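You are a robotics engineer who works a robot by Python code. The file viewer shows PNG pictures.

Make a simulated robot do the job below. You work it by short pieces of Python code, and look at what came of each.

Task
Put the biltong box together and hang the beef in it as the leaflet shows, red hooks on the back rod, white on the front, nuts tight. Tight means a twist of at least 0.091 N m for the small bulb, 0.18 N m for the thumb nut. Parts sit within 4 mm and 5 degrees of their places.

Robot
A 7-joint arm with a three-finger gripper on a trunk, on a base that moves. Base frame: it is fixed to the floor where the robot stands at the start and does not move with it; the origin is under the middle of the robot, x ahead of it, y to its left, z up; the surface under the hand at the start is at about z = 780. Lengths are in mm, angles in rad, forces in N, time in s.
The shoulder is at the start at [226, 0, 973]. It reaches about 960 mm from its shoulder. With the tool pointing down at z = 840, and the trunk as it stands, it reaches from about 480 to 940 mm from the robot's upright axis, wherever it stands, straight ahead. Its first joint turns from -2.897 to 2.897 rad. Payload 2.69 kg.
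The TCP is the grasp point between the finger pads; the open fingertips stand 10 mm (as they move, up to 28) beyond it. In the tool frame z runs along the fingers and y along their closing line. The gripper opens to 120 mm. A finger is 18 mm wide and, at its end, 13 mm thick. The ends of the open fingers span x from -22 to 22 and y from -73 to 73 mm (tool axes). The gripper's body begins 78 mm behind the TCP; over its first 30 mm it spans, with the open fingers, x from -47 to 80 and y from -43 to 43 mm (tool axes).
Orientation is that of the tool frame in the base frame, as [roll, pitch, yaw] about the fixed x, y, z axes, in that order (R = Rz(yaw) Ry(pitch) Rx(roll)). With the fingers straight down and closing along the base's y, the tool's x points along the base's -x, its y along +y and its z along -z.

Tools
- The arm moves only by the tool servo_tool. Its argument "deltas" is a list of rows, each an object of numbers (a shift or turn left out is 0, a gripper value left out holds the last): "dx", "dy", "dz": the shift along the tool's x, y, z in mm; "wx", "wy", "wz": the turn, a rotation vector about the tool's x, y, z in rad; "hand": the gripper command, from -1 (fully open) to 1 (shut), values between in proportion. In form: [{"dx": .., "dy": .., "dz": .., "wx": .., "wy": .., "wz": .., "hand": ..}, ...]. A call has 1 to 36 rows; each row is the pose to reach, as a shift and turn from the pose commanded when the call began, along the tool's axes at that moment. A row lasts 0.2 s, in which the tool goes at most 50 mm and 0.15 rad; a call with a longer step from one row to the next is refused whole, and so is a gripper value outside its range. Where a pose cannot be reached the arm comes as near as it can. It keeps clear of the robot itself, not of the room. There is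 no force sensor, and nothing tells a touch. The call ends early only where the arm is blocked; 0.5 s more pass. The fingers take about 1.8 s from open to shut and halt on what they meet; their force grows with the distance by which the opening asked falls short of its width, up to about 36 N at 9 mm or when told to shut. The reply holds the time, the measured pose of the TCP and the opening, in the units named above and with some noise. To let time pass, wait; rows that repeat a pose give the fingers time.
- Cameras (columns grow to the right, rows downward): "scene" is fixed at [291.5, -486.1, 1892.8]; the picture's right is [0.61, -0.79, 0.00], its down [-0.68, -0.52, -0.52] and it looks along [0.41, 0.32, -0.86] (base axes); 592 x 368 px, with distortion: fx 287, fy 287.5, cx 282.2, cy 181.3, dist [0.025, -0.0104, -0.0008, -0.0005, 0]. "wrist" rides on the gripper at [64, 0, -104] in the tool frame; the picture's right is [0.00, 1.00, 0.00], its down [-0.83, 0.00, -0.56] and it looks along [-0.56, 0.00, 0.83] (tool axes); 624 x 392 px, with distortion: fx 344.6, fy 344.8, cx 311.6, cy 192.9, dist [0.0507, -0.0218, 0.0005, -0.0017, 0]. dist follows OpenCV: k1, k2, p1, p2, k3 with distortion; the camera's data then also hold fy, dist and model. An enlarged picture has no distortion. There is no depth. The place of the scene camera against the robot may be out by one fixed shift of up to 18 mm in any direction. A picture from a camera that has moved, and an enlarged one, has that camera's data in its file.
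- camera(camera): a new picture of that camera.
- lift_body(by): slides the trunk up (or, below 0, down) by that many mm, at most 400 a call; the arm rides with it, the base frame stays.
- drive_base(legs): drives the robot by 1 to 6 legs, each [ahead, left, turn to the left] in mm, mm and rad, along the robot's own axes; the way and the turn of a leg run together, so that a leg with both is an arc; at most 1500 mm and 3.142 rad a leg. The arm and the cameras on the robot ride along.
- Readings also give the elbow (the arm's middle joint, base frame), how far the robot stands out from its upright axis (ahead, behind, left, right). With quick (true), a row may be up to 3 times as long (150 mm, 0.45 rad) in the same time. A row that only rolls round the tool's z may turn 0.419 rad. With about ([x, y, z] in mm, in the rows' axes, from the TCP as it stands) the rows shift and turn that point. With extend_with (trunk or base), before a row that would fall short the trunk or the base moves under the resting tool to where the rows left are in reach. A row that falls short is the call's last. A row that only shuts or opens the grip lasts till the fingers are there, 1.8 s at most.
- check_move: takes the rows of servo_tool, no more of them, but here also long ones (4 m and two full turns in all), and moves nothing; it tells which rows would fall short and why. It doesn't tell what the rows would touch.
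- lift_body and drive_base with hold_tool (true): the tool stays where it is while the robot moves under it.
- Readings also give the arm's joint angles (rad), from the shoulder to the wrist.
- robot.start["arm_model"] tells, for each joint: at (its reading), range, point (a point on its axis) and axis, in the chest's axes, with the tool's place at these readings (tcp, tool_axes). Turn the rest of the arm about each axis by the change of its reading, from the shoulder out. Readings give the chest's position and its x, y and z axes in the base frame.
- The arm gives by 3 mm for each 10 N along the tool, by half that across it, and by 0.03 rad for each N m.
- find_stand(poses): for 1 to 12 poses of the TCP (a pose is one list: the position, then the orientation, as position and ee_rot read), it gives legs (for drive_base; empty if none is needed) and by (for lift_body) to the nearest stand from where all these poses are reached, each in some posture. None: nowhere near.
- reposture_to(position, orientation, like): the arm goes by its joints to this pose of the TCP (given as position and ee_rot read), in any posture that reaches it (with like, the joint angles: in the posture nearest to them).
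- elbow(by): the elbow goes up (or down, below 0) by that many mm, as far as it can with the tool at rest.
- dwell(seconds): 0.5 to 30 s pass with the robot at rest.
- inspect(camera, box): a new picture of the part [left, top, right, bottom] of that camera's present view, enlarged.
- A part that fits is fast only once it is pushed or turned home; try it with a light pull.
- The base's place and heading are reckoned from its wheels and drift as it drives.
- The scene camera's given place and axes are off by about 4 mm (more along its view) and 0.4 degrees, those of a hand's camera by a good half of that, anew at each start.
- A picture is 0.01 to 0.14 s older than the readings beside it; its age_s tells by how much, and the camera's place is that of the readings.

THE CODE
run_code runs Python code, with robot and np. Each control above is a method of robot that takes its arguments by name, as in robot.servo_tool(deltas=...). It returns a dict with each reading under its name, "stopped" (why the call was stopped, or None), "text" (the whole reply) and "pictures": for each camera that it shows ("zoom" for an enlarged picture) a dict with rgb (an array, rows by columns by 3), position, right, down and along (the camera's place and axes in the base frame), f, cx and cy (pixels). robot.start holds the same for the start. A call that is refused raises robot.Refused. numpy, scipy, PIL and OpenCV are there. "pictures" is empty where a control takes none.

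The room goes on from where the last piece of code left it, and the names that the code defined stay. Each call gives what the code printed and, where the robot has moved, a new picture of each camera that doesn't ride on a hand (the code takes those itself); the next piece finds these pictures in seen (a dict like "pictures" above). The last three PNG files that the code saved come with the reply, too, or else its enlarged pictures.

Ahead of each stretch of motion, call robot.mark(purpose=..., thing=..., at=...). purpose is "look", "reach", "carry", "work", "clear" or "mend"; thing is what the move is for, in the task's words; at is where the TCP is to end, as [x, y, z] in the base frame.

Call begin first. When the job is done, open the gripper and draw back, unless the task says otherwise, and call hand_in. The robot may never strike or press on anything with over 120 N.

Request:
begin()

```text
The code runs in /workdir/runs/start0.
time_s: 0.0
position: [569.5, -66.0, 1095.9]
ee_rot: [3.141, -0.001, -3.141]
grip_width: 119.9
joint angles: [-0.894, 2.046, 0.906, 1.808, 0.883, 2.011, 1.901]
elbow: [443.3, 226.7, 1157.0]
trunk travel left (down, up): [-550.0, 63.0]
robot x, y, heading: [3.5, -0.9, -0.003]
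stands out: [617.0, 306.0, 306.0, 306.0]
chest position: [125.7, 1.2, 973.1]
chest axes: [[1.0, 0.0, 0.0], [0.0, 1.0, 0.0], [0.0, 0.0, 1.0]]
at 0 s; pictures: scene
```

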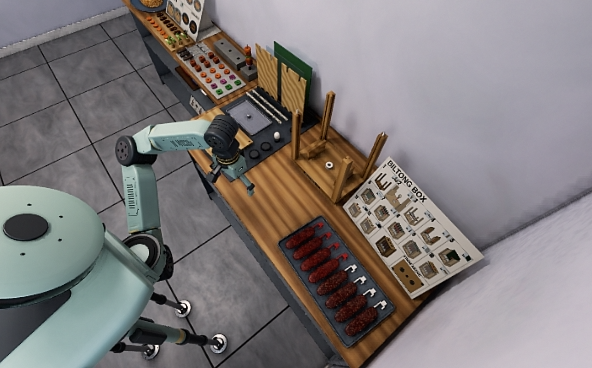

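```python
from PIL import Image
import json
print({k:v for k,v in robot.start.items() if k not in ('pictures','text')})
print(robot.start['pictures'].keys())
for k,p in robot.start['pictures'].items():
    print(k,{a:b for a,b in p.items() if a!='rgb'})
r=robot.inspect(camera='scene',box=[335,150,495,305])
z=r['pictures']['zoom']; print(z['rgb'].shape,{a:b for a,b in z.items() if a!='rgb'})
Image.fromarray(z['rgb']).save('leaf.png')
r=robot.inspect(camera='scene',box=[190,30,340,190])
Image.fromarray(r['pictures']['zoom']['rgb']).save('parts.png')
r=robot.camera(camera='wrist')
Image.fromarray(r['pictures']['wrist']['rgb']).save('w.png')
```

```text
{'stopped': None, 'time_s': 0.0, 'position': [569.5, -66.0, 1095.9], 'ee_rot': [3.141, -0.001, -3.141], 'grip_width': 119.9, 'joint angles': [-0.894, 2.046, 0.906, 1.808, 0.883, 2.011, 1.901], 'elbow': [443.3, 226.7, 1157.0], 'trunk travel left (down, up)': [-550.0, 63.0], 'robot x, y, heading': [3.5, -0.9, -0.003], 'stands out': [617.0, 306.0, 306.0, 306.0], 'chest position': [125.7, 1.2, 973.1], 'chest axes': [[1.0, 0.0, 0.0], [0.0, 1.0, 0.0], [0.0, 0.0, 1.0]], 'arm_model': {'at': [-0.89343, 2.04622, 0.90548, 1.80851, 0.88366, 2.00992, 1.90049], 'range': [[-2.86234, 2.86234], [-1.15192, 2.16421], [-2.56563, 2.56563], [0.03491, 2.56563], [-2.86234, 2.86234], [-2.00713, 2.00713], [-3.00197, 3.00197]], 'point': [[100.0, 0.0, 100.0], [100.0, 0.0, 0.0], [160.2, 74.8, 49.4], [316.0, 224.2, 184.1], [372.4, 143.4, 253.4], [444.0, -66.2, 357.6], [444.1, -66.2, 287.6]], 'axis': [[0.0, 0.0, -1.0], [0.7792, -0.6268, 0.0], [0.5573, 0.6928, 0.4576], [0.7066, -0.1063, -0.6995], [0.2925, -0.8563, 0.4256], [0.9463, 0.3233, 0.0], [0.0002, -0.0005, -1.0]], 'slides': [False, False, False, False, False, False, False], 'tcp': [444.1, -66.3, 122.2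], 'tool_axes': [[-1.0, 0.0004, -0.0002], [0.0004, 1.0, -0.0005], [0.0002, -0.0005, -1.0]]}}
dict_keys(['scene', 'wrist'])
scene {'position': array([ 291.5, -486.1, 1892.8]), 'right': array([ 0.6104, -0.7921,  0.    ]), 'down': array([-0.678 , -0.5224, -0.5171]), 'along': array([ 0.4096,  0.3156, -0.8559]), 'f': 287.0, 'cx': 282.2, 'cy': 181.3, 'fy': 287.5, 'dist': array([ 0.025 , -0.0104, -0.0008, -0.0005,  0.    ]), 'model': 'radial', 'age_s': 0.051}
wrist {'position': array([ 507. ,  -66.5, 1199.1]), 'right': array([-5.4e-03,  1.0e+00,  2.0e-04]), 'down': array([0.8305, 0.0043, 0.5569]), 'along': array([ 0.5569,  0.0032, -0.8306]), 'f': 344.6, 'cx': 311.6, 'cy': 192.9, 'fy': 344.8, 'dist': array([ 0.0507, -0.0218,  0.0005, -0.0017,  0.    ]), 'model': 'radial', 'age_s': 0.054}
(373, 592, 3) {'position': array([ 291.5, -486.1, 1892.8]), 'right': array([ 0.6104, -0.7921,  0.    ]), 'down': array([-0.678 , -0.5224, -0.5171]), 'along': array([ 0.4096,  0.3156, -0.8559]), 'f': 694.6, 'cx': -22.9, 'cy': 75.3, 'age_s': 0.051}
at 0 s; pictures: leaf.png, parts.png, w.png
```

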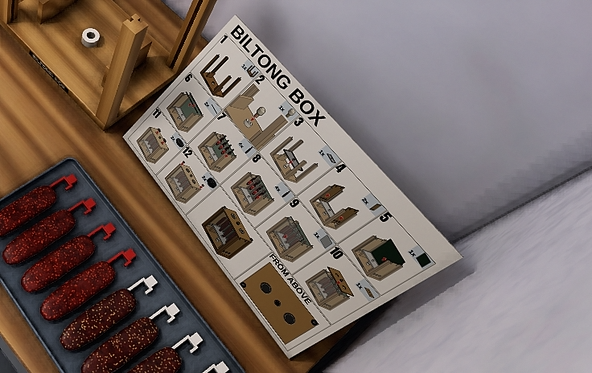

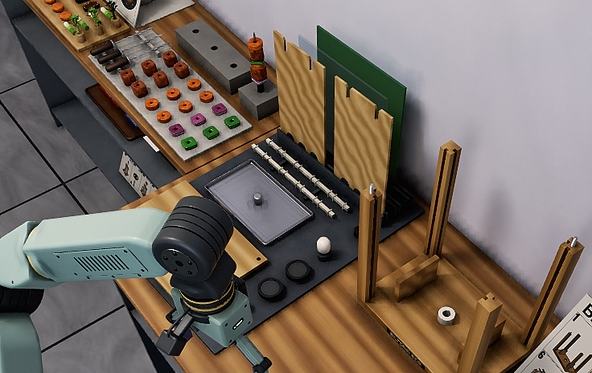

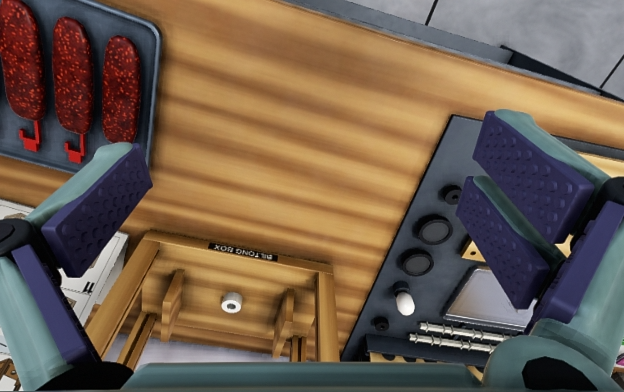

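```python
import cv2
def zoom(cam,box,name=None,scale=1):
    r=robot.inspect(camera=cam,box=box); z=r['pictures']['zoom']
    if name:
        im=Image.fromarray(z['rgb'])
        if scale!=1: im=im.resize((int(im.width*scale),int(im.height*scale)),Image.LANCZOS)
        im.save(name)
    return z
z1=zoom('scene',[340,160,439,222],'l1.png',2)
z2=zoom('scene',[355,200,454,262],'l2.png',2)
z3=zoom('scene',[380,238,479,300],'l3.png',2)
print(z1['f'],z1['rgb'].shape)
```

```text
1731.2 (373, 592, 3)
at 0 s; pictures: l1.png, l2.png, l3.png
```

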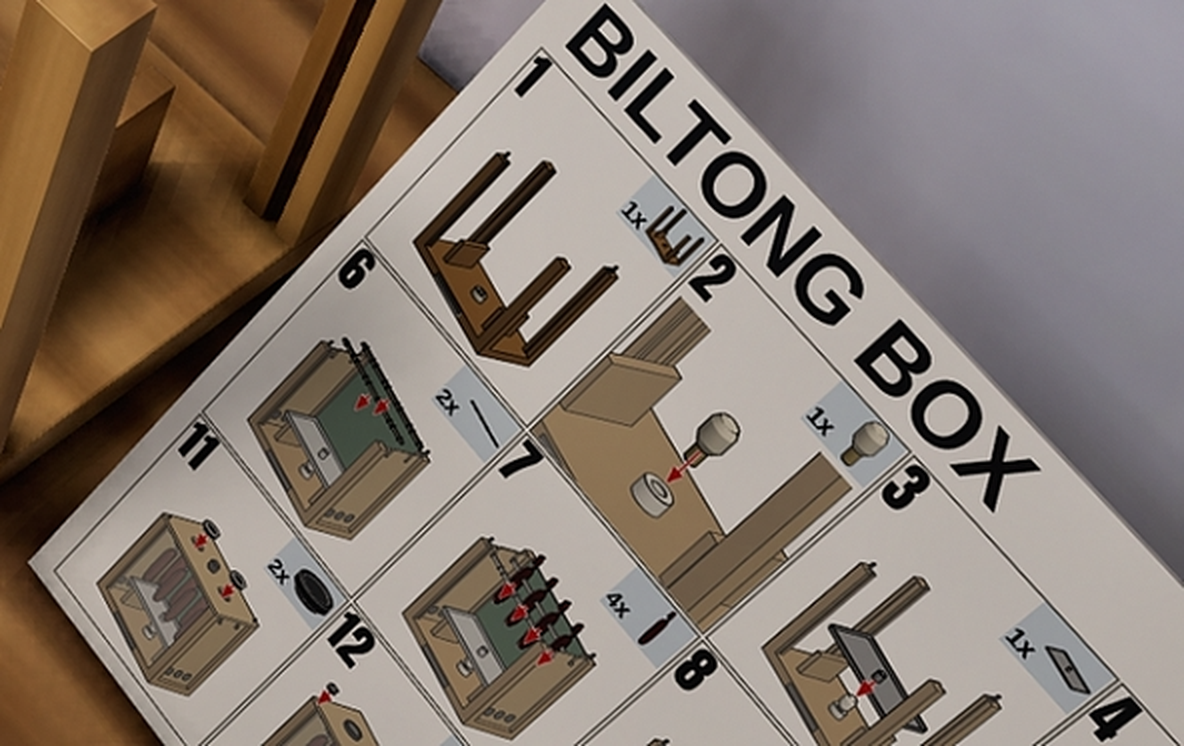

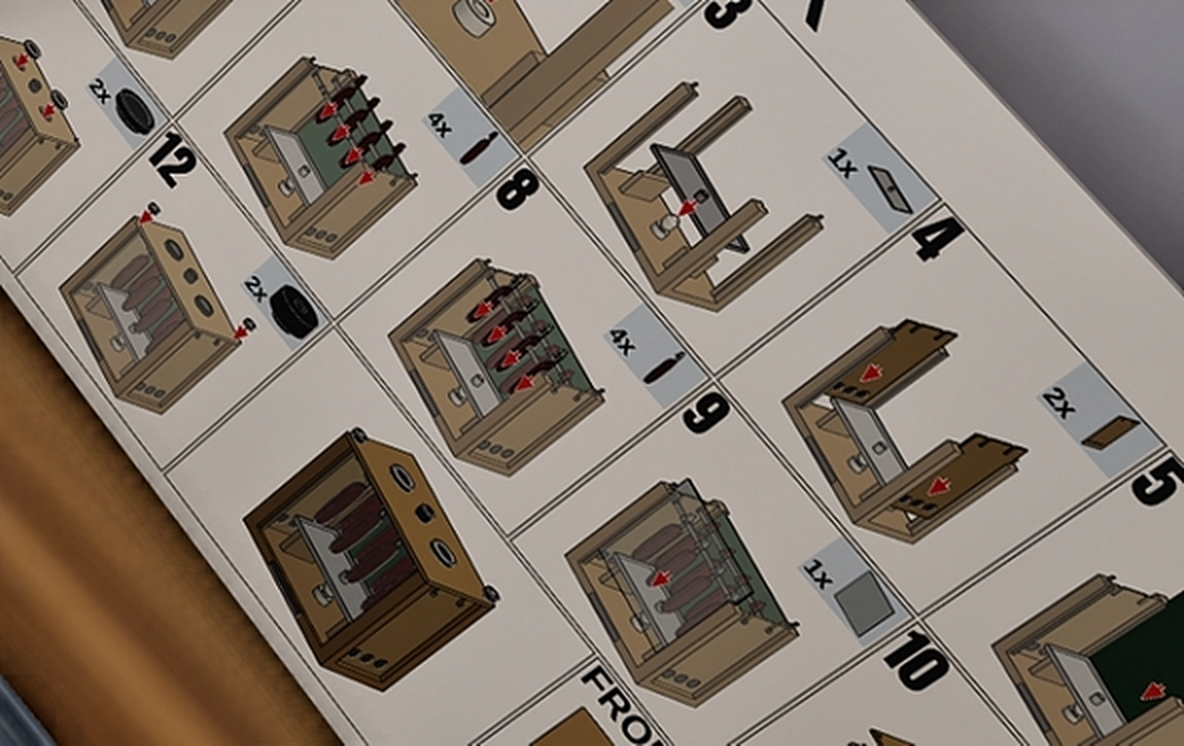

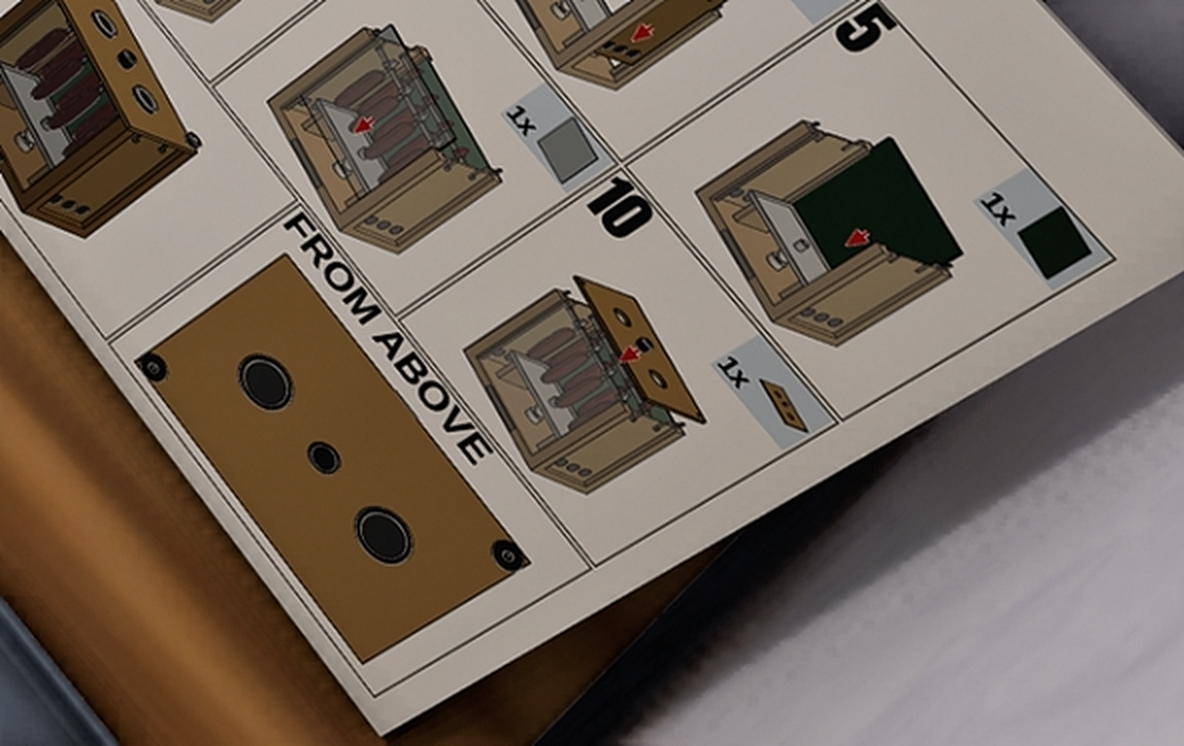

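```python
def camR(p): return np.array([p['right'],p['down'],p['along']],float)
def Kd(p):
    K=np.array([[p['f'],0,p['cx']],[0,p.get('fy',p['f']),p['cy']],[0,0,1.]])
    return K,np.array(p.get('dist',np.zeros(5)),float)
def ray(p,u,v):
    K,d=Kd(p)
    xy=cv2.undistortPoints(np.array([[[u,v]]],float),K,d)[0,0]
    r=camR(p).T@np.array([xy[0],xy[1],1.]); return np.array(p['position'],float),r/np.linalg.norm(r)
def onz(p,u,v,z):
    o,r=ray(p,u,v); return o+r*(z-o[2])/r[2]
def proj(p,X):
    X=np.atleast_2d(np.array(X,float)); K,d=Kd(p)
    Xc=(X-np.array(p['position']))@camR(p).T
    x=Xc[:,0]/Xc[:,2]; y=Xc[:,1]/Xc[:,2]; r2=x*x+y*y
    k=1+d[0]*r2+d[1]*r2*r2+d[4]*r2**3
    xd=x*k+2*d[2]*x*y+d[3]*(r2+2*x*x); yd=y*k+d[2]*(r2+2*y*y)+2*d[3]*x*y
    return np.stack([K[0,0]*xd+K[0,2],K[1,1]*yd+K[1,2]],1)
def tri(obs):
    A=np.zeros((3,3));b=np.zeros(3)
    rs=[ray(p,u,v) for p,u,v in obs]
    for o,r in rs:
        M=np.eye(3)-np.outer(r,r);A+=M;b+=M@o
    X=np.linalg.solve(A,b)
    return X,[float(np.linalg.norm(np.cross(X-o,r))) for o,r in rs]
def mosaic(cam,box,S=6,tw=98,th=61):
    # undistorted big picture
    l,t,rr,b=box
    tiles=[]
    for y in np.arange(t,b,th-8):
        for x in np.arange(l,rr,tw-8):
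            W,H=(592,368) if cam=='scene' else (624,392)
            x0=int(min(x,W-tw));y0=int(min(y,H-th))
            tiles.append(zoom(cam,[x0,y0,x0+tw,y0+th]))
    z=tiles[0]; f=z['f']
    x0=min(-q['cx']/q['f'] for q in tiles); y0=min(-q['cy']/q['f'] for q in tiles)
    x1=max((q['rgb'].shape[1]-q['cx'])/q['f'] for q in tiles); y1=max((q['rgb'].shape[0]-q['cy'])/q['f'] for q in tiles)
    W=int((x1-x0)*f);H=int((y1-y0)*f); cx=-x0*f; cy=-y0*f
    acc=np.zeros((H,W,3),np.float32);wt=np.zeros((H,W),np.float32)
    for q in tiles:
        s=f/q['f']; M=np.array([[s,0,cx-s*q['cx']],[0,s,cy-s*q['cy']]])
        h,w=q['rgb'].shape[:2]
        m=np.minimum.outer(np.minimum(np.arange(h),np.arange(h)[::-1]),np.minimum(np.arange(w),np.arange(w)[::-1])).astype(np.float32).clip(0,30)
        mm=cv2.warpAffine(m,M,(W,H)); acc+=cv2.warpAffine(q['rgb'].astype(np.float32),M,(W,H),flags=cv2.INTER_CUBIC)*mm[...,None]; wt+=mm
    out={k:z[k] for k in ('position','right','down','along')}
    out.update(rgb=(acc/np.maximum(wt,1e-3)[...,None]).clip(0,255).astype(np.uint8),f=f,cx=cx,cy=cy)
    return out
def save(p,name,scale=1,crop=None):
    a=p['rgb'] if isinstance(p,dict) else p
    im=Image.fromarray(a)
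    if crop: im=im.crop(crop)
    if scale!=1: im=im.resize((int(im.width*scale),int(im.height*scale)),Image.LANCZOS)
    im.save(name)
ML=mosaic('scene',[335,150,490,305])
S0=robot.start['pictures']['scene']
def s2m(M,u,v):
    o,r=ray(S0,u,v); return proj(M,o+r*1000)[0]
src=np.float32([s2m(ML,*q) for q in [(388,157),(485,257),(413,299),(342,207)]])
Hm=cv2.getPerspectiveTransform(src,np.float32([[20,20],[1580,20],[1580,1120],[20,1120]]))
save(cv2.warpPerspective(ML['rgb'],Hm,(1600,1140),flags=cv2.INTER_CUBIC),'leaf.png')
```

```text
at 0 s; pictures: leaf.png
```

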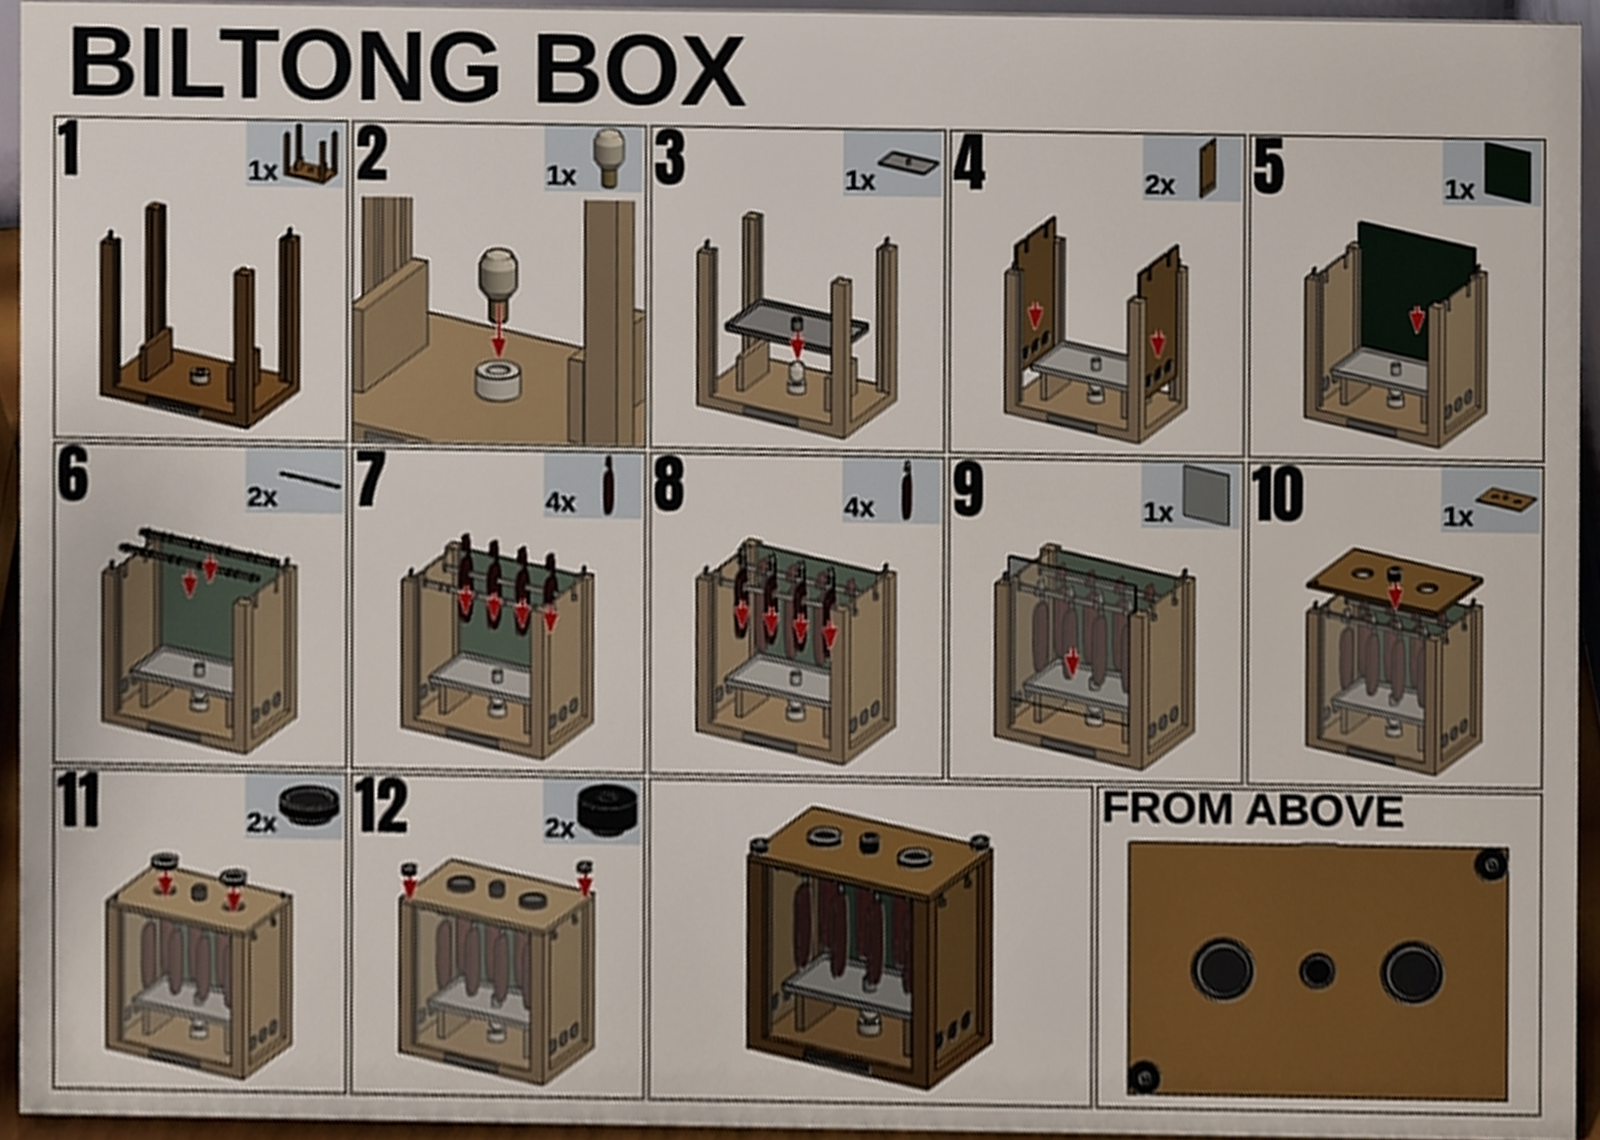

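```python
MS=mosaic('scene',[180,30,400,350])
print(MS['rgb'].shape,MS['f'],MS['cx'],MS['cy'])
MS0=MS
save(MS,'a.png',1.5,(0,0,900,1000))
save(MS,'b.png',2,(600,300,1350,1150))
save(MS,'c.png',1.7,(520,1080,1350,1950))
```

```text
(2042, 1678, 3) 1743.1 618.3642491810815 914.3868626550299
at 0 s; pictures: a.png, b.png, c.png
```

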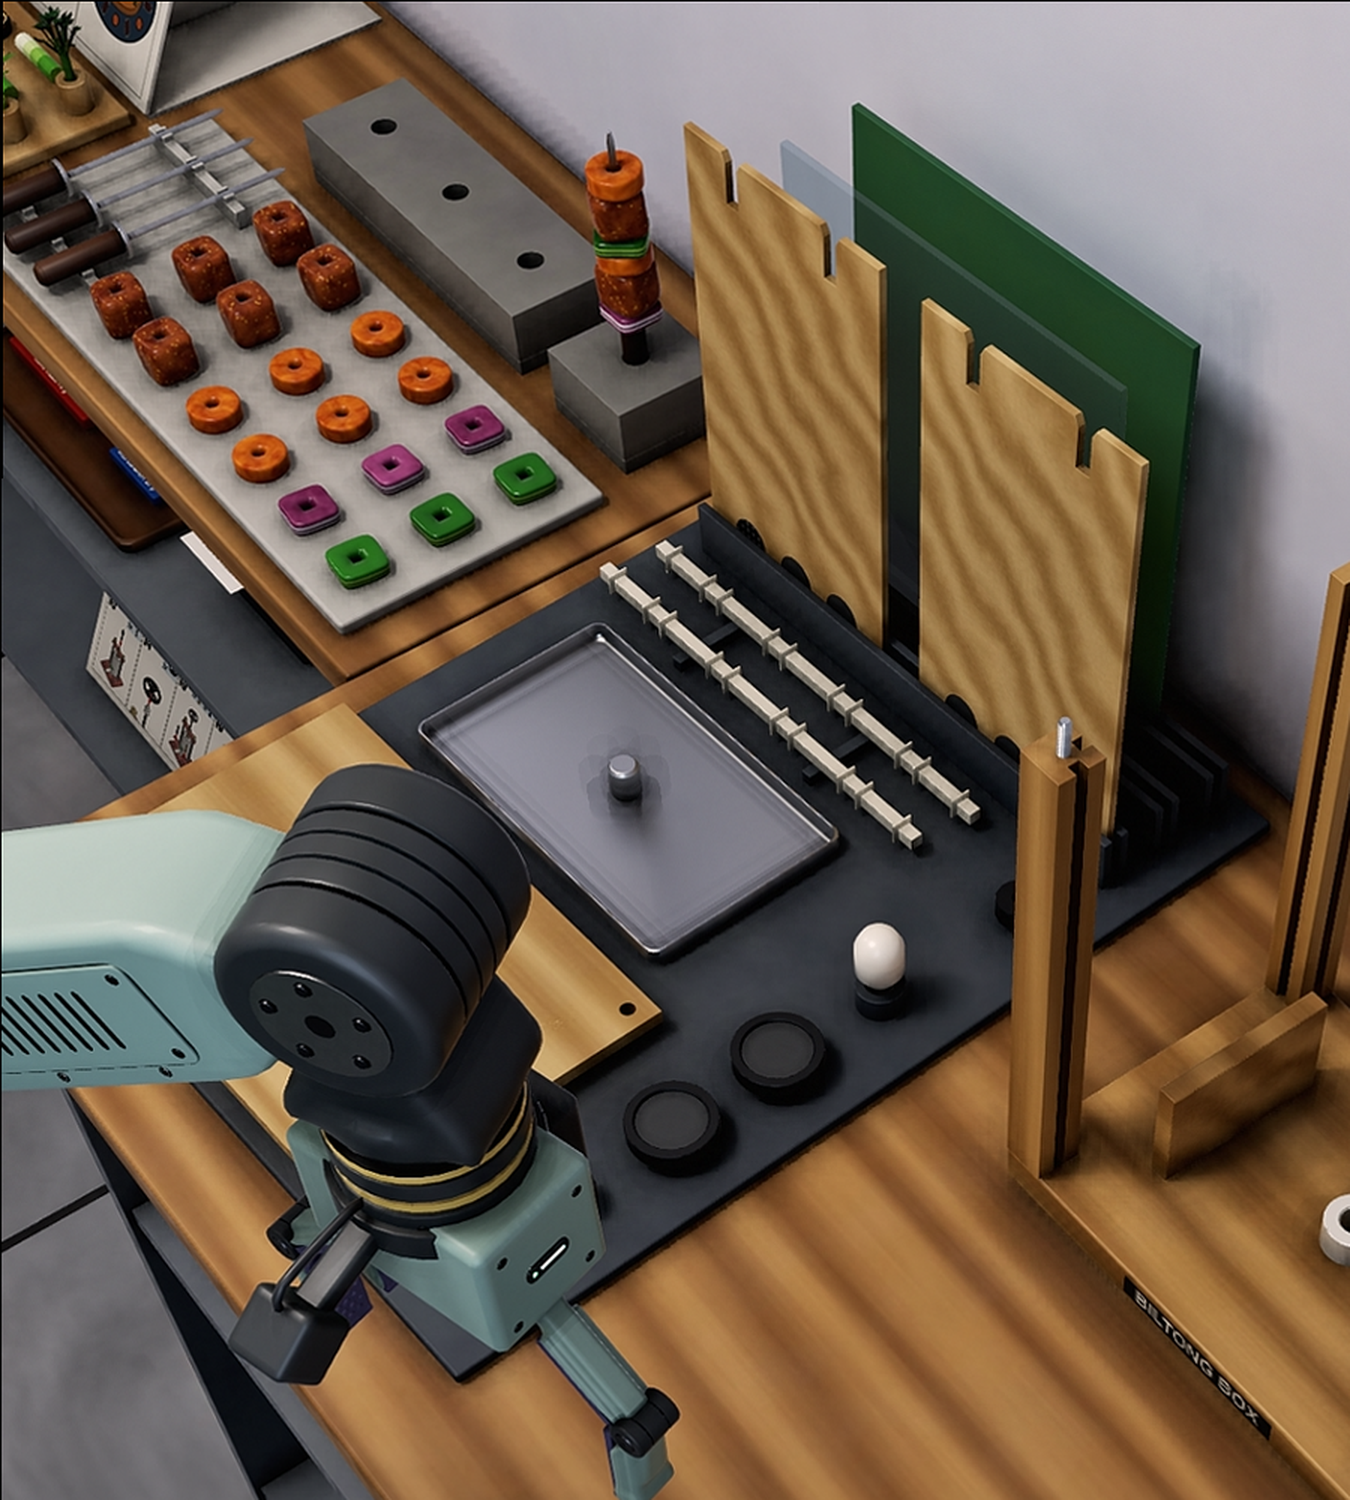

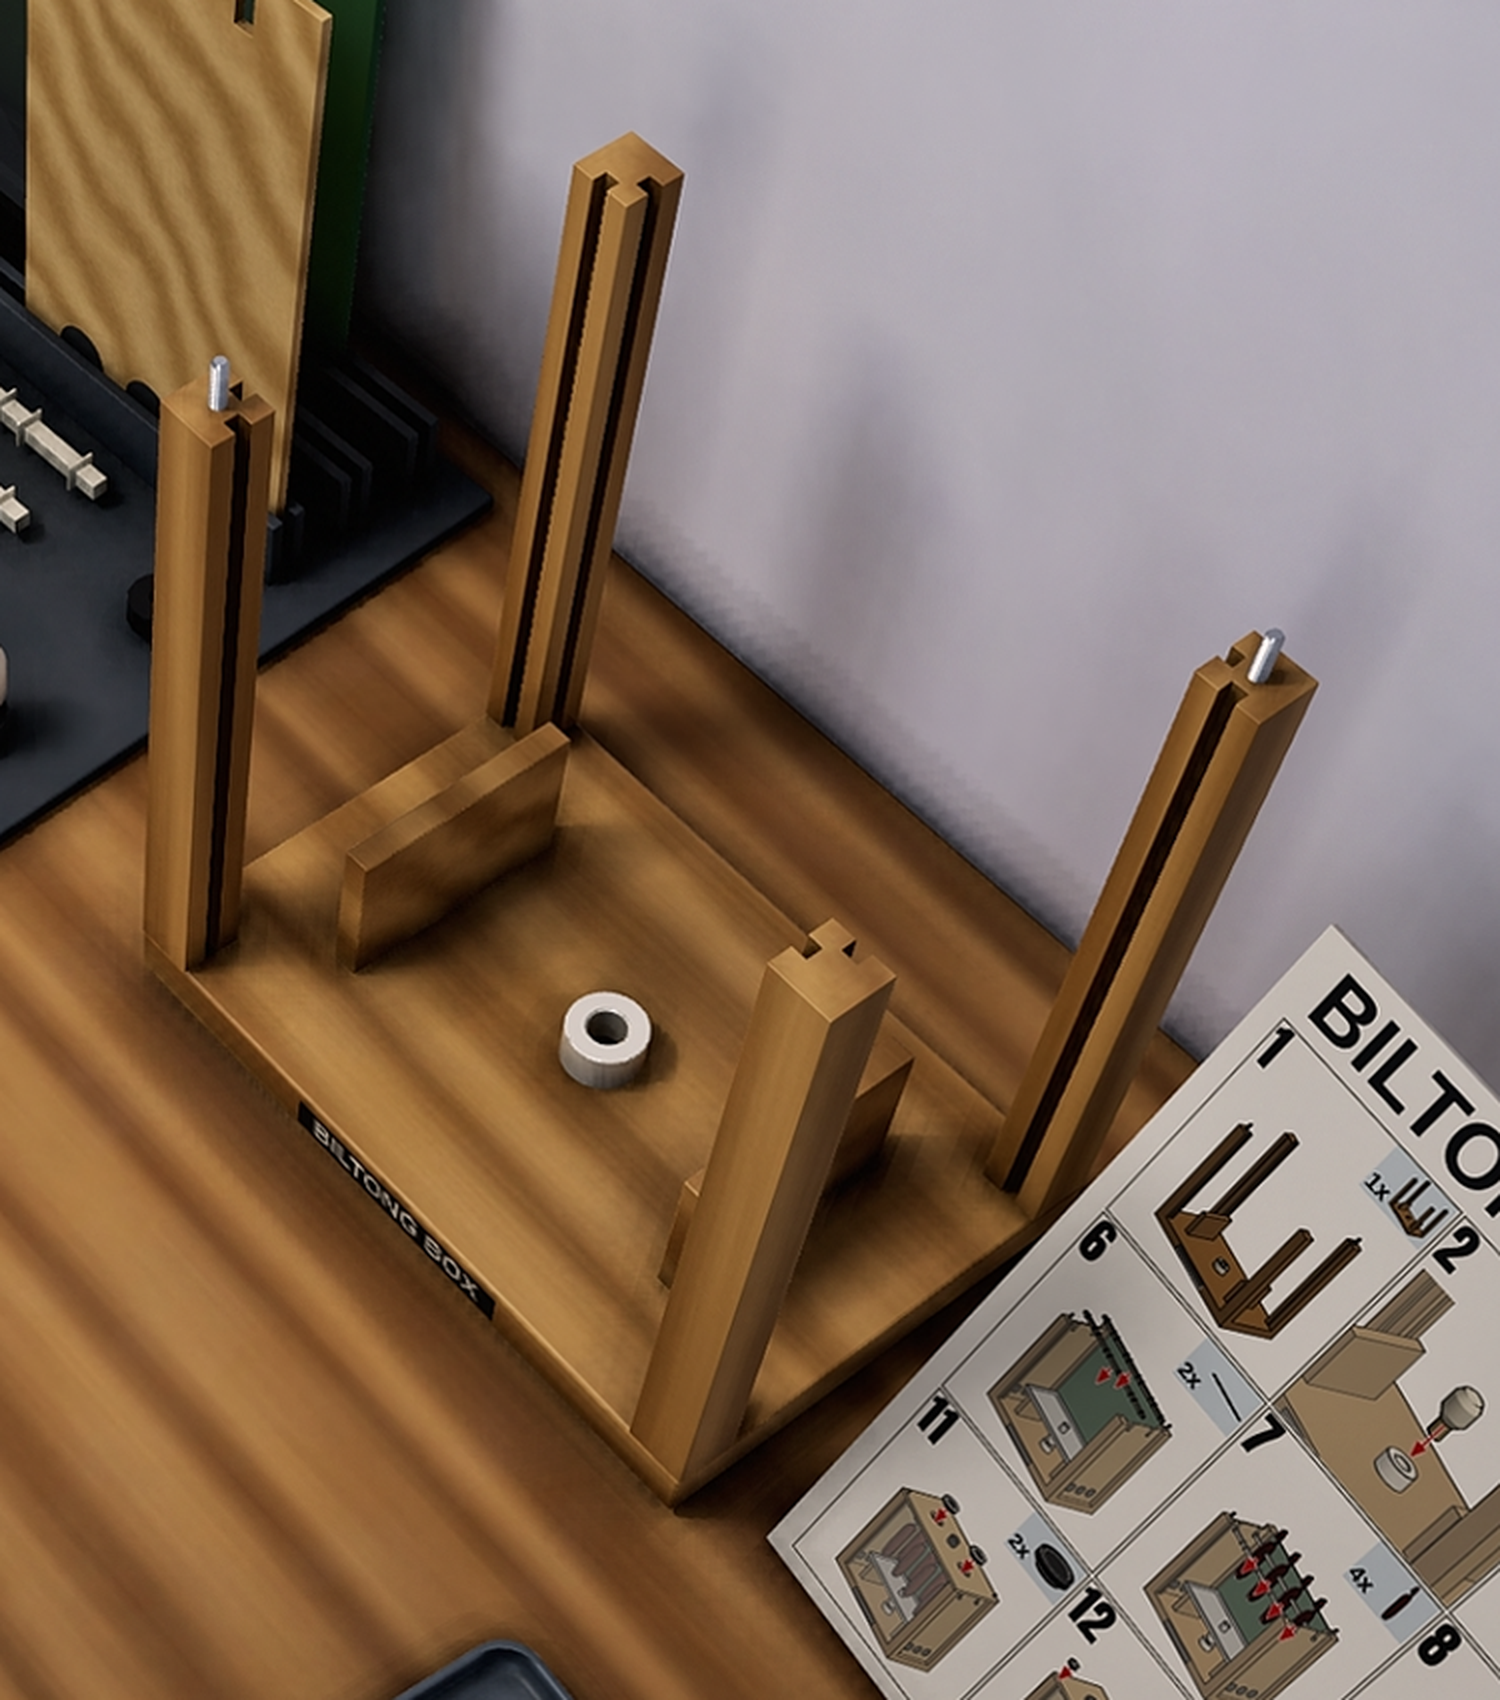

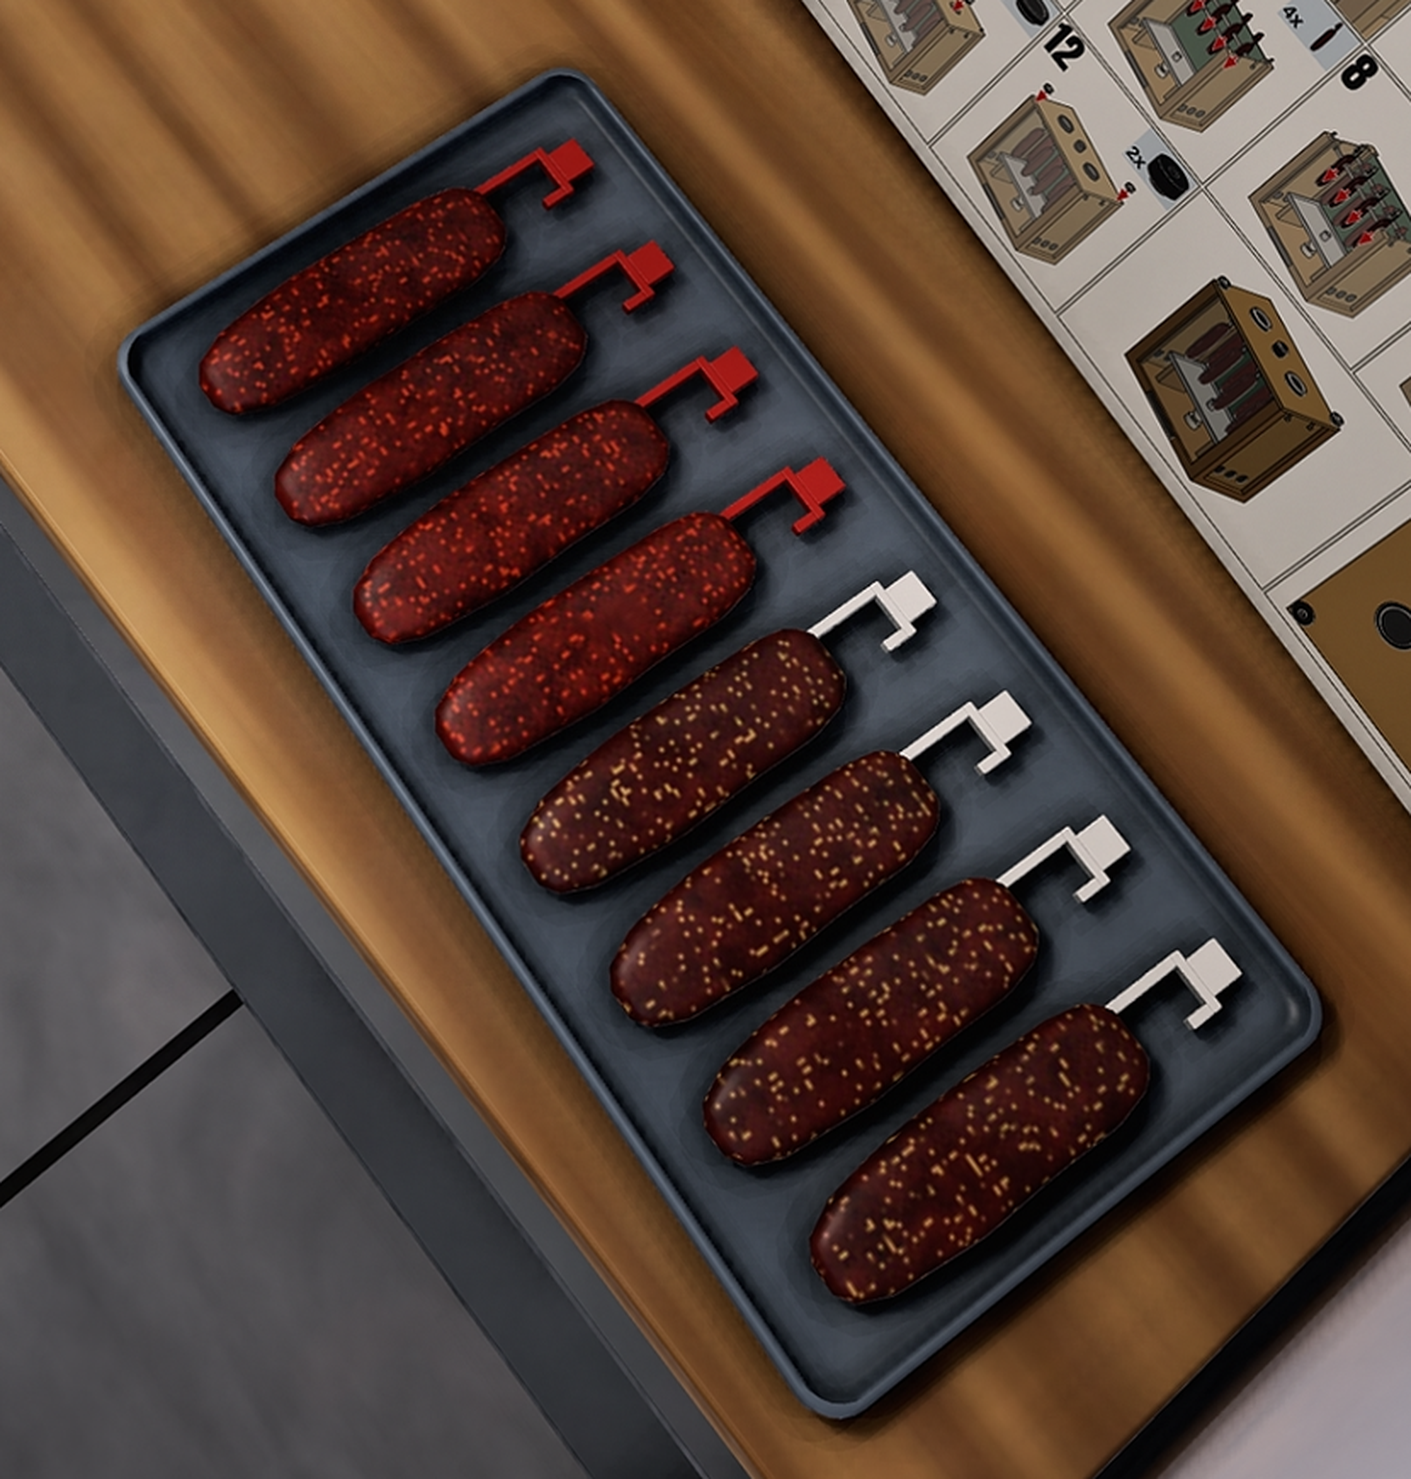

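```python
MW0=mosaic('wrist',[0,0,624,392],tw=208,th=130)
print(MW0['rgb'].shape,MW0['f'],MW0['cx'],MW0['cy'])
save(MW0,'a.png',1)
```

```text
(1170, 1859, 3) 1042.3 925.9866724486844 576.7727403846154
at 0 s; pictures: a.png
```

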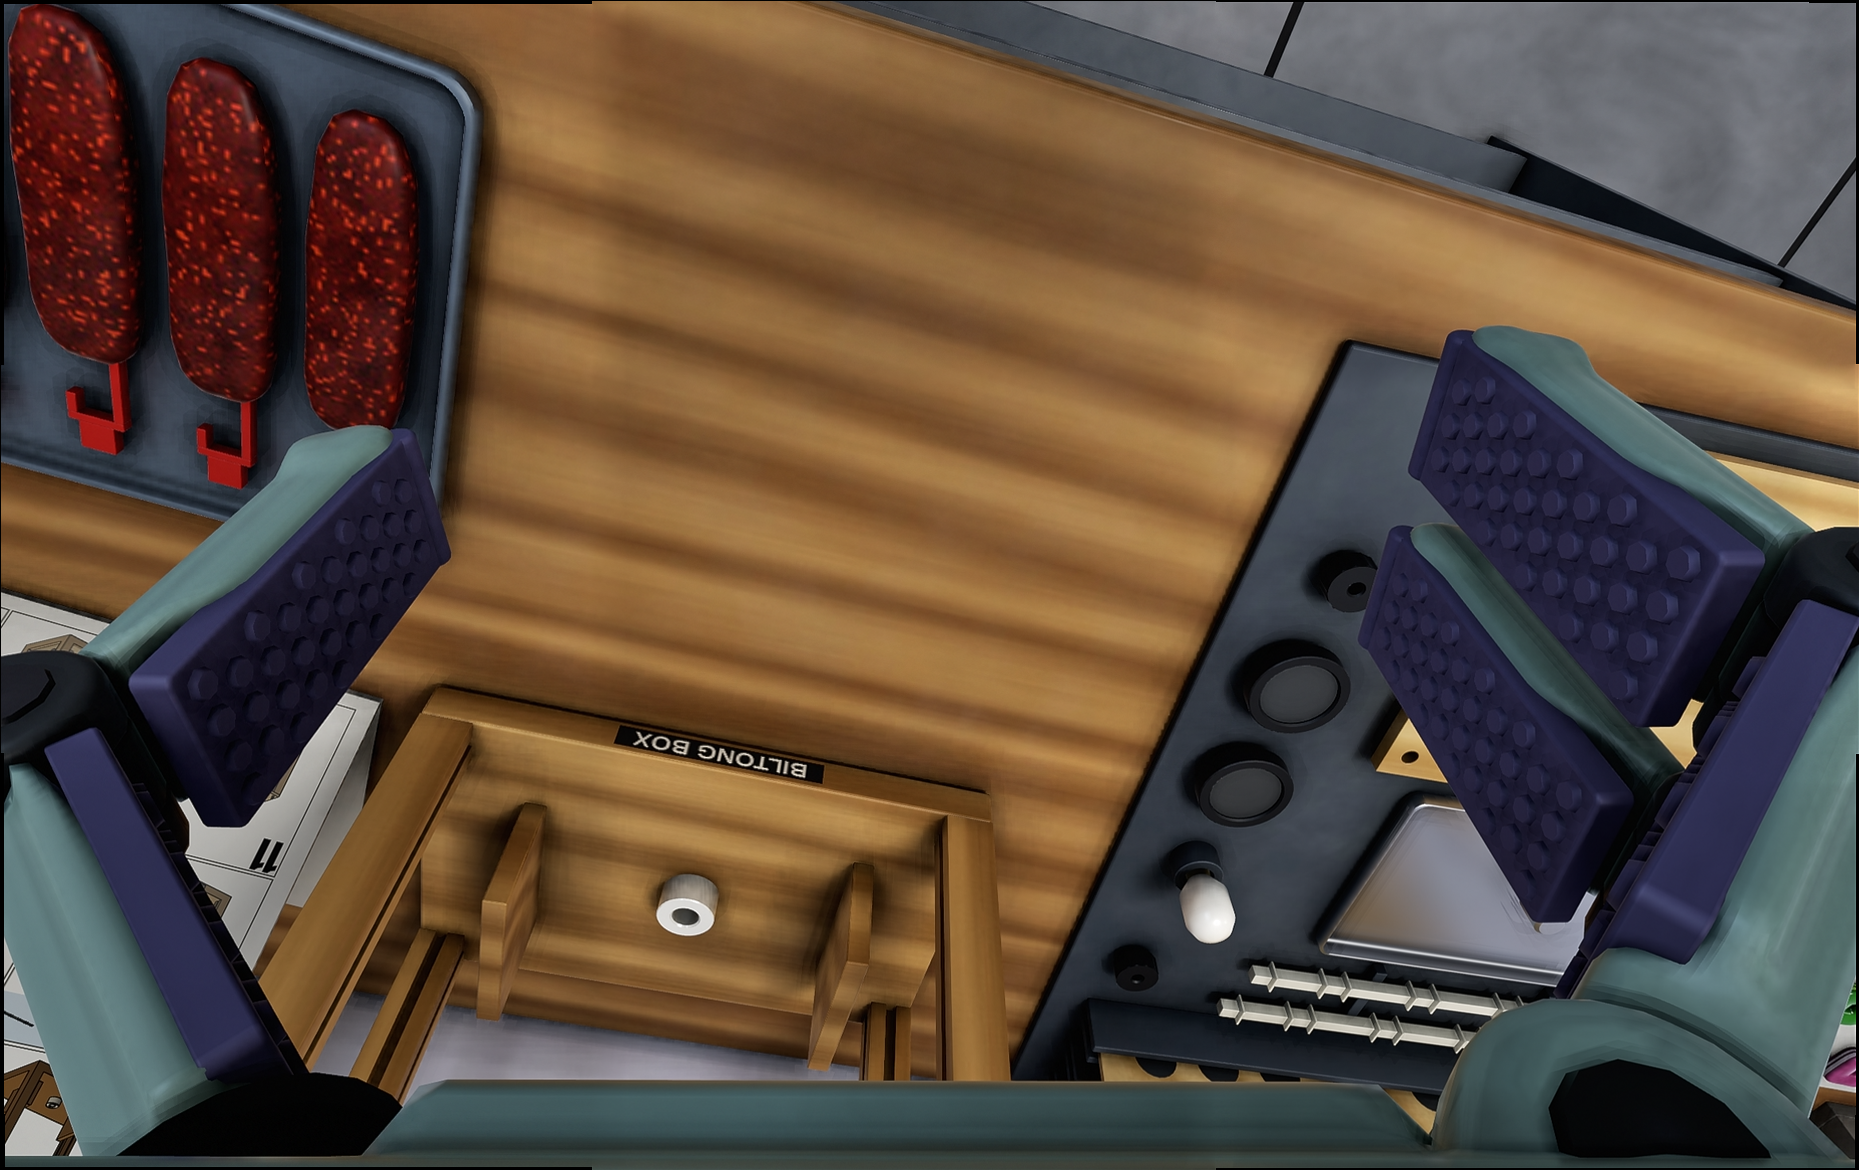

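```python
np.set_printoptions(precision=1,suppress=True,linewidth=160)
A=lambda u,v:(u/1.5,v/1.5); B=lambda u,v:(600+u/2,300+v/2); C=lambda u,v:(520+u/1.7,1080+v/1.7)
pairs={'socket':(B(606,1027),(686,916)),
'label TL':(B(299,1102),(823,783)),
'label TR':(B(495,1302),(615,743)),
'vent1':(A(779,1049),(1245,789)),'vent2':(A(672,1118),(1299,690)),
'lidhole':(A(627,1009),(1410,757)),
'matcorner':(A(458,1373),(1350,343)),
'supL top front in':(B(364,868),(848,962)),
'supL top front out':(B(346,850),(868,965)),
'supL top back in':(B(570,738),(808,1066)),
'rod1 end':(A(910,834),(1255,980)),'rod2 end':(A(968,806),(1223,1012)),
'hook2 tab':(C(673,263),(209,483)),'hook3 tab':(C(757,372),(82,448)),
'bulb':(A(879,950),(1210,915)),
}
for k,(s,w) in pairs.items():
    X,e=tri([(MS,*s),(MW0,*w)]); print(k,X,np.array(e))
for k,s in {'FLbase':B(148,955),'FRbase':B(680,1505),'matback':A(1268,828),'wall1':B(625,545),'wall2':B(1190,1040),'edge1':C(0,490),'edge2':C(740,1470),'edge3':A(65,1090)}.items(): print(k,onz(MS,*s,780))
```

```text
socket [1011.8 -202.5  805.4] [1.9 1.9]
label TL [ 929.2 -121.1  779.1] [1.2 1.2]
label TR [ 897.6 -230.9  783.2] [2.7 2.7]
vent1 [945.2 120.4 764.6] [1. 1.]
vent2 [879.2 141.6 754.3] [0.7 0.7]
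lidhole [911.6 202.1 772.2] [3.1 3.1]
matcorner [705.7 151.  696.1] [4.6 4.6]
supL top front in [ 986.2 -104.6  853.6] [1. 1.]
supL top front out [989.6 -94.1 852.9] [0.9 0.9]
supL top back in [1085.1 -131.4  852.8] [1.3 1.3]
rod1 end [1098.3  148.9  783.6] [1. 1.]
rod2 end [1136.1  135.6  782. ] [0.1 0.1]
hook2 tab [ 739.9 -388.6  785.7] [4.4 4.4]
hook3 tab [ 722.3 -437.9  786.2] [4.3 4.3]
bulb [1008.4  100.6  803. ] [1.7 1.7]
FLbase [949.8 -33.8 780. ]
FRbase [ 872.8 -327.2  780. ]
matback [1228.3   -8.7  780. ]
wall1 [1243.7  -66.6  780. ]
wall2 [1162.8 -376.1  780. ]
edge1 [ 514.6 -234.1  780. ]
edge2 [ 413.  -626.3  780. ]
edge3 [682.6 394.4 780. ]
at 0 s; pictures: none, as the robot has not moved
```

```python
for k,w in {'FR':(440,687),'FL':(989,793),'mat':(1350,341),'edge1':(800,5),'edge2':(1858,335)}.items(): print(k,onz(MW0,*w,780))
print('scene mat',onz(MS,*A(458,1380),780))
z=zoom('scene',[0,100,400,368],'a.png',2.3)
z=zoom('scene',[130,250,330,368],'b.png',2)
```

```text
FR [ 858.5 -317.7  780. ]
FL [934.2 -28.7 780. ]
mat [667.7 112.7 780. ]
edge1 [ 544.6 -110.8  780. ]
edge2 [664. 325. 780.]
scene mat [677.9 105.8 780. ]
at 0 s; pictures: a.png, b.png
```

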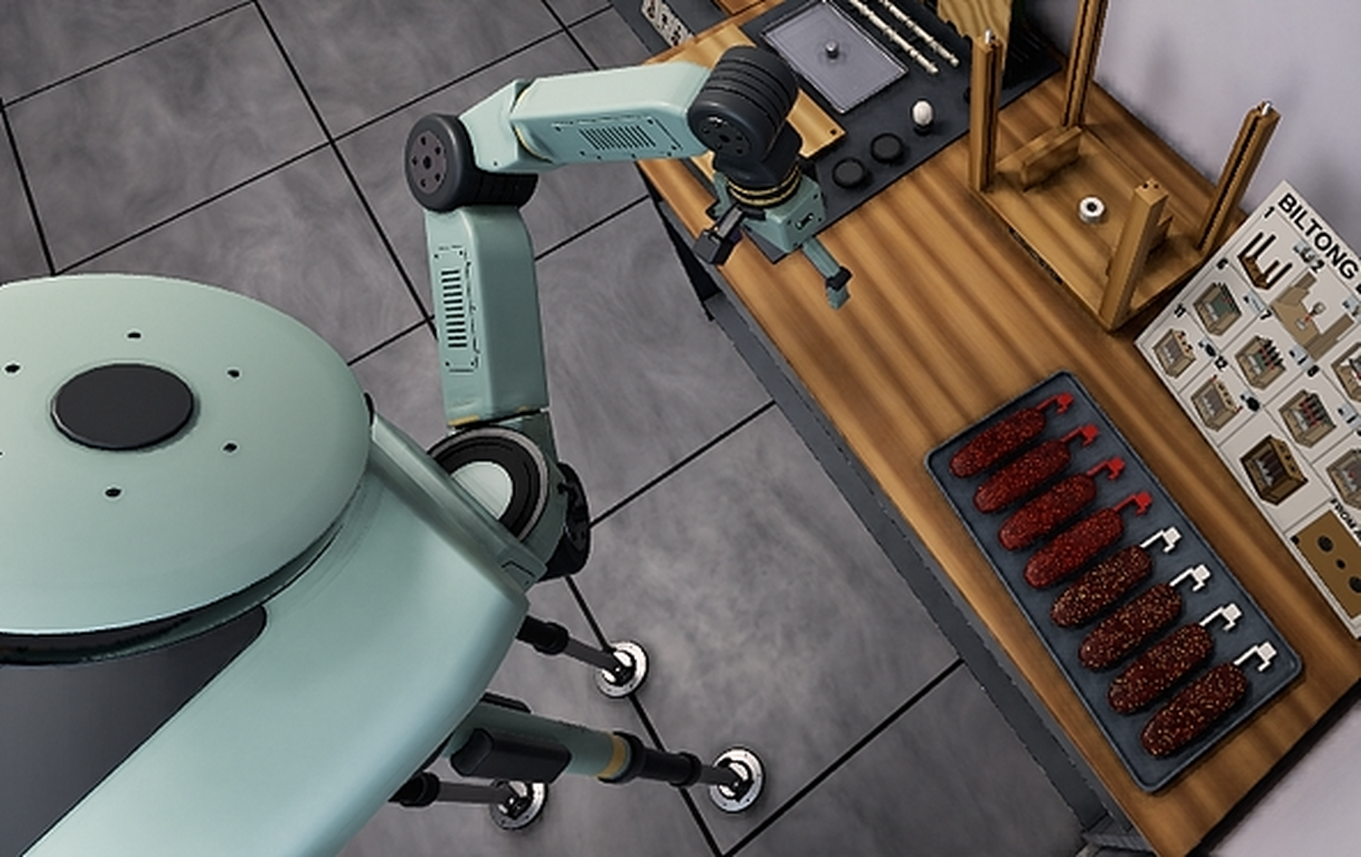

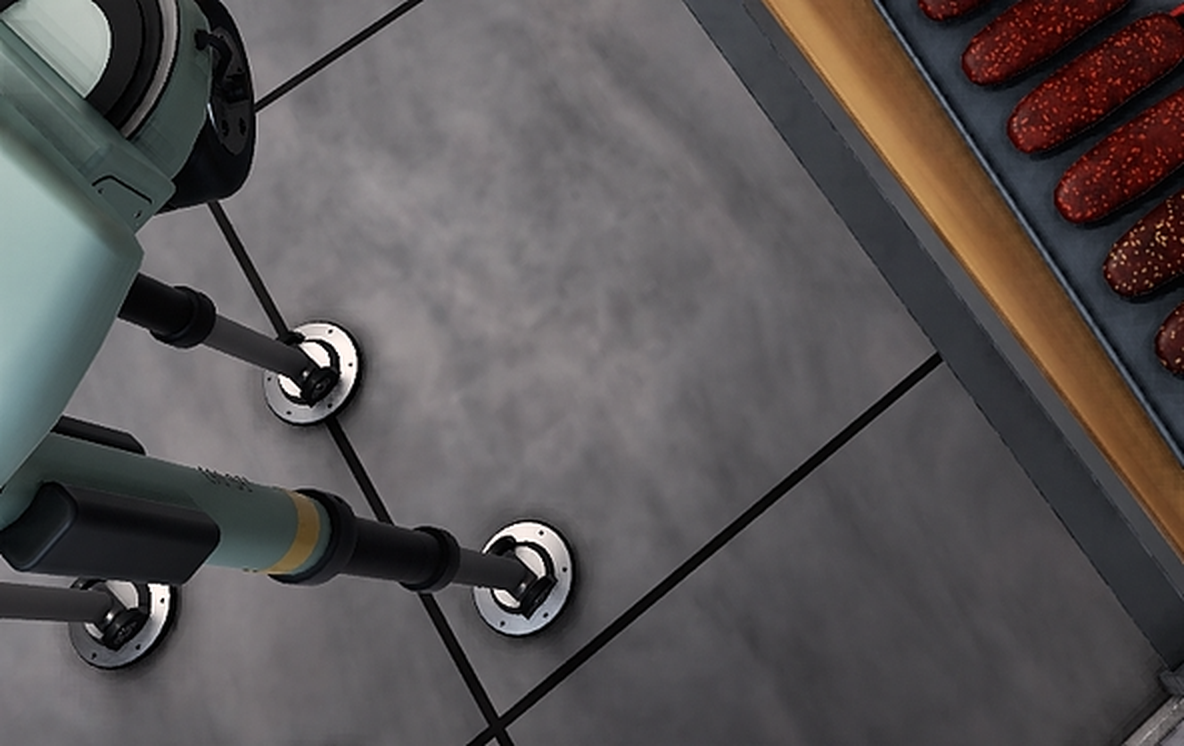

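```python
np.set_printoptions(precision=4,suppress=True,linewidth=160)
for i in range(5):
    r=robot.camera(camera='wrist'); p=r['pictures']['wrist']
    print([ (k,v) for k,v in r.items() if k not in('pictures','text')] if i==0 else '', p['position'],p['along'],p['right'])
print(r['text'])
from scipy.optimize import least_squares
from scipy.spatial.transform import Rotation as Rot
def Rz(a): return Rot.from_rotvec([0,0,a]).as_matrix()
def Ry(a): return Rot.from_rotvec([0,a,0]).as_matrix()
def Rx(a): return Rot.from_rotvec([a,0,0]).as_matrix()
def shifted(p,d,w=(0,0,0)):
    q=dict(p); q['position']=np.array(p['position'])+d; R=Rot.from_rotvec(w).as_matrix()
    for k in('right','down','along'): q[k]=R@np.array(p[k])
    return q
def res(x):
    cx,cy,yaw,W,D,s,t,H,zt,hs=x[:10]; cam=shifted(MS,x[10:13])
    P=lambda a,b,c: np.array([cx,cy,zt])+Rz(yaw)@np.array([a,b,c])
    d=D/2;w=W/2
    so=[(P(d,w,H),B(632,131)),(P(d-s,w,H),B(575,166)),(P(d-s,w-s,H),B(630,207)),(P(d,w-s,H),B(684,176)),
     (P(-d,w,H),B(162,401)),(P(-d,w-s,H),B(213,447)),(P(-d+s,w-s,H),B(274,410)),
     (P(-d,-w+s,H),B(767,962)),(P(-d+s,-w+s,H),B(833,919)),(P(-d+s,-w,H),B(896,976)),(P(-d,-w,H),B(831,1022)),
     (P(d-s,-w+s,H),B(1194,671)),(P(d,-w+s,H),B(1255,631)),(P(d,-w,H),B(1318,684)),(P(d-s,-w,H),B(1257,724)),
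     (P(-d,w,t),B(145,930)),(P(-d,-w,t),B(679,1484)),(P(-d,-w,0),B(675,1506)),(P(0,0,hs),B(606,1027)),(P(-d,w-s,t),B(188,969)),(P(-d,-w+s,t),B(631,1435))]
    wo=[(P(-d,-w,0),(440,687)),(P(-d,w,0),(989,793)),(P(0,0,hs),(686,916)),(P(-d,-w+s,t),(471,724)),(P(-d,w-s,t),(948,816)),(P(-d,w,t),(992,822))]
    r=[proj(cam,X)[0]-o for X,o in so]+[proj(MW0,X)[0]-o for X,o in wo]
    return np.concatenate(r+[x[10:13]/10,[(zt-780)/3]])
s=least_squares(res,[1000,-200,-.25,300,200,30,15,300,780,40,0,0,0]); np.set_printoptions(precision=2); print(s.x,np.degrees(s.x[2]),s.fun)
```

```text
[('stopped', None), ('taken', '')] [ 507.   -66.5 1199.1] [ 0.5569  0.0032 -0.8306] [-0.0054  1.      0.0002]
 [ 507.   -66.5 1199.1] [ 0.5569  0.0032 -0.8306] [-0.0054  1.      0.0002]
 [ 507.   -66.5 1199.1] [ 0.5569  0.0032 -0.8306] [-0.0054  1.      0.0002]
 [ 507.   -66.5 1199.1] [ 0.5569  0.0032 -0.8306] [-0.0054  1.      0.0002]
 [ 507.   -66.5 1199.1] [ 0.5569  0.0032 -0.8306] [-0.0054  1.      0.0002]
taken
[ 993.5  -198.91   -0.26  300.17  200.22   25.01   21.85  304.18  779.78   38.33   -9.82    5.54   -1.38] -14.729385932284218 [ 0.18  0.71  0.87 -0.82 -0.99 -0.3  -0.11 -1.05  1.39 -0.07  0.9   0.12  1.17  0.69  2.52  0.98  1.24  0.65  0.89  0.5   1.59 -0.21  1.12  0.54 -0.92  0.96
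 -0.87 -0.1   1.13 -0.13 -1.63 -0.61 -1.38 -2.13 -4.21  0.87 -0.98  0.61 -2.74  0.91 -1.69 -2.69 -1.53 -0.23  0.59  0.45  0.06  0.46  1.7   0.4  -0.52 -1.68
 -0.37  0.68 -0.98  0.55 -0.14 -0.07]
at 0 s; pictures: none, as the robot has not moved
```

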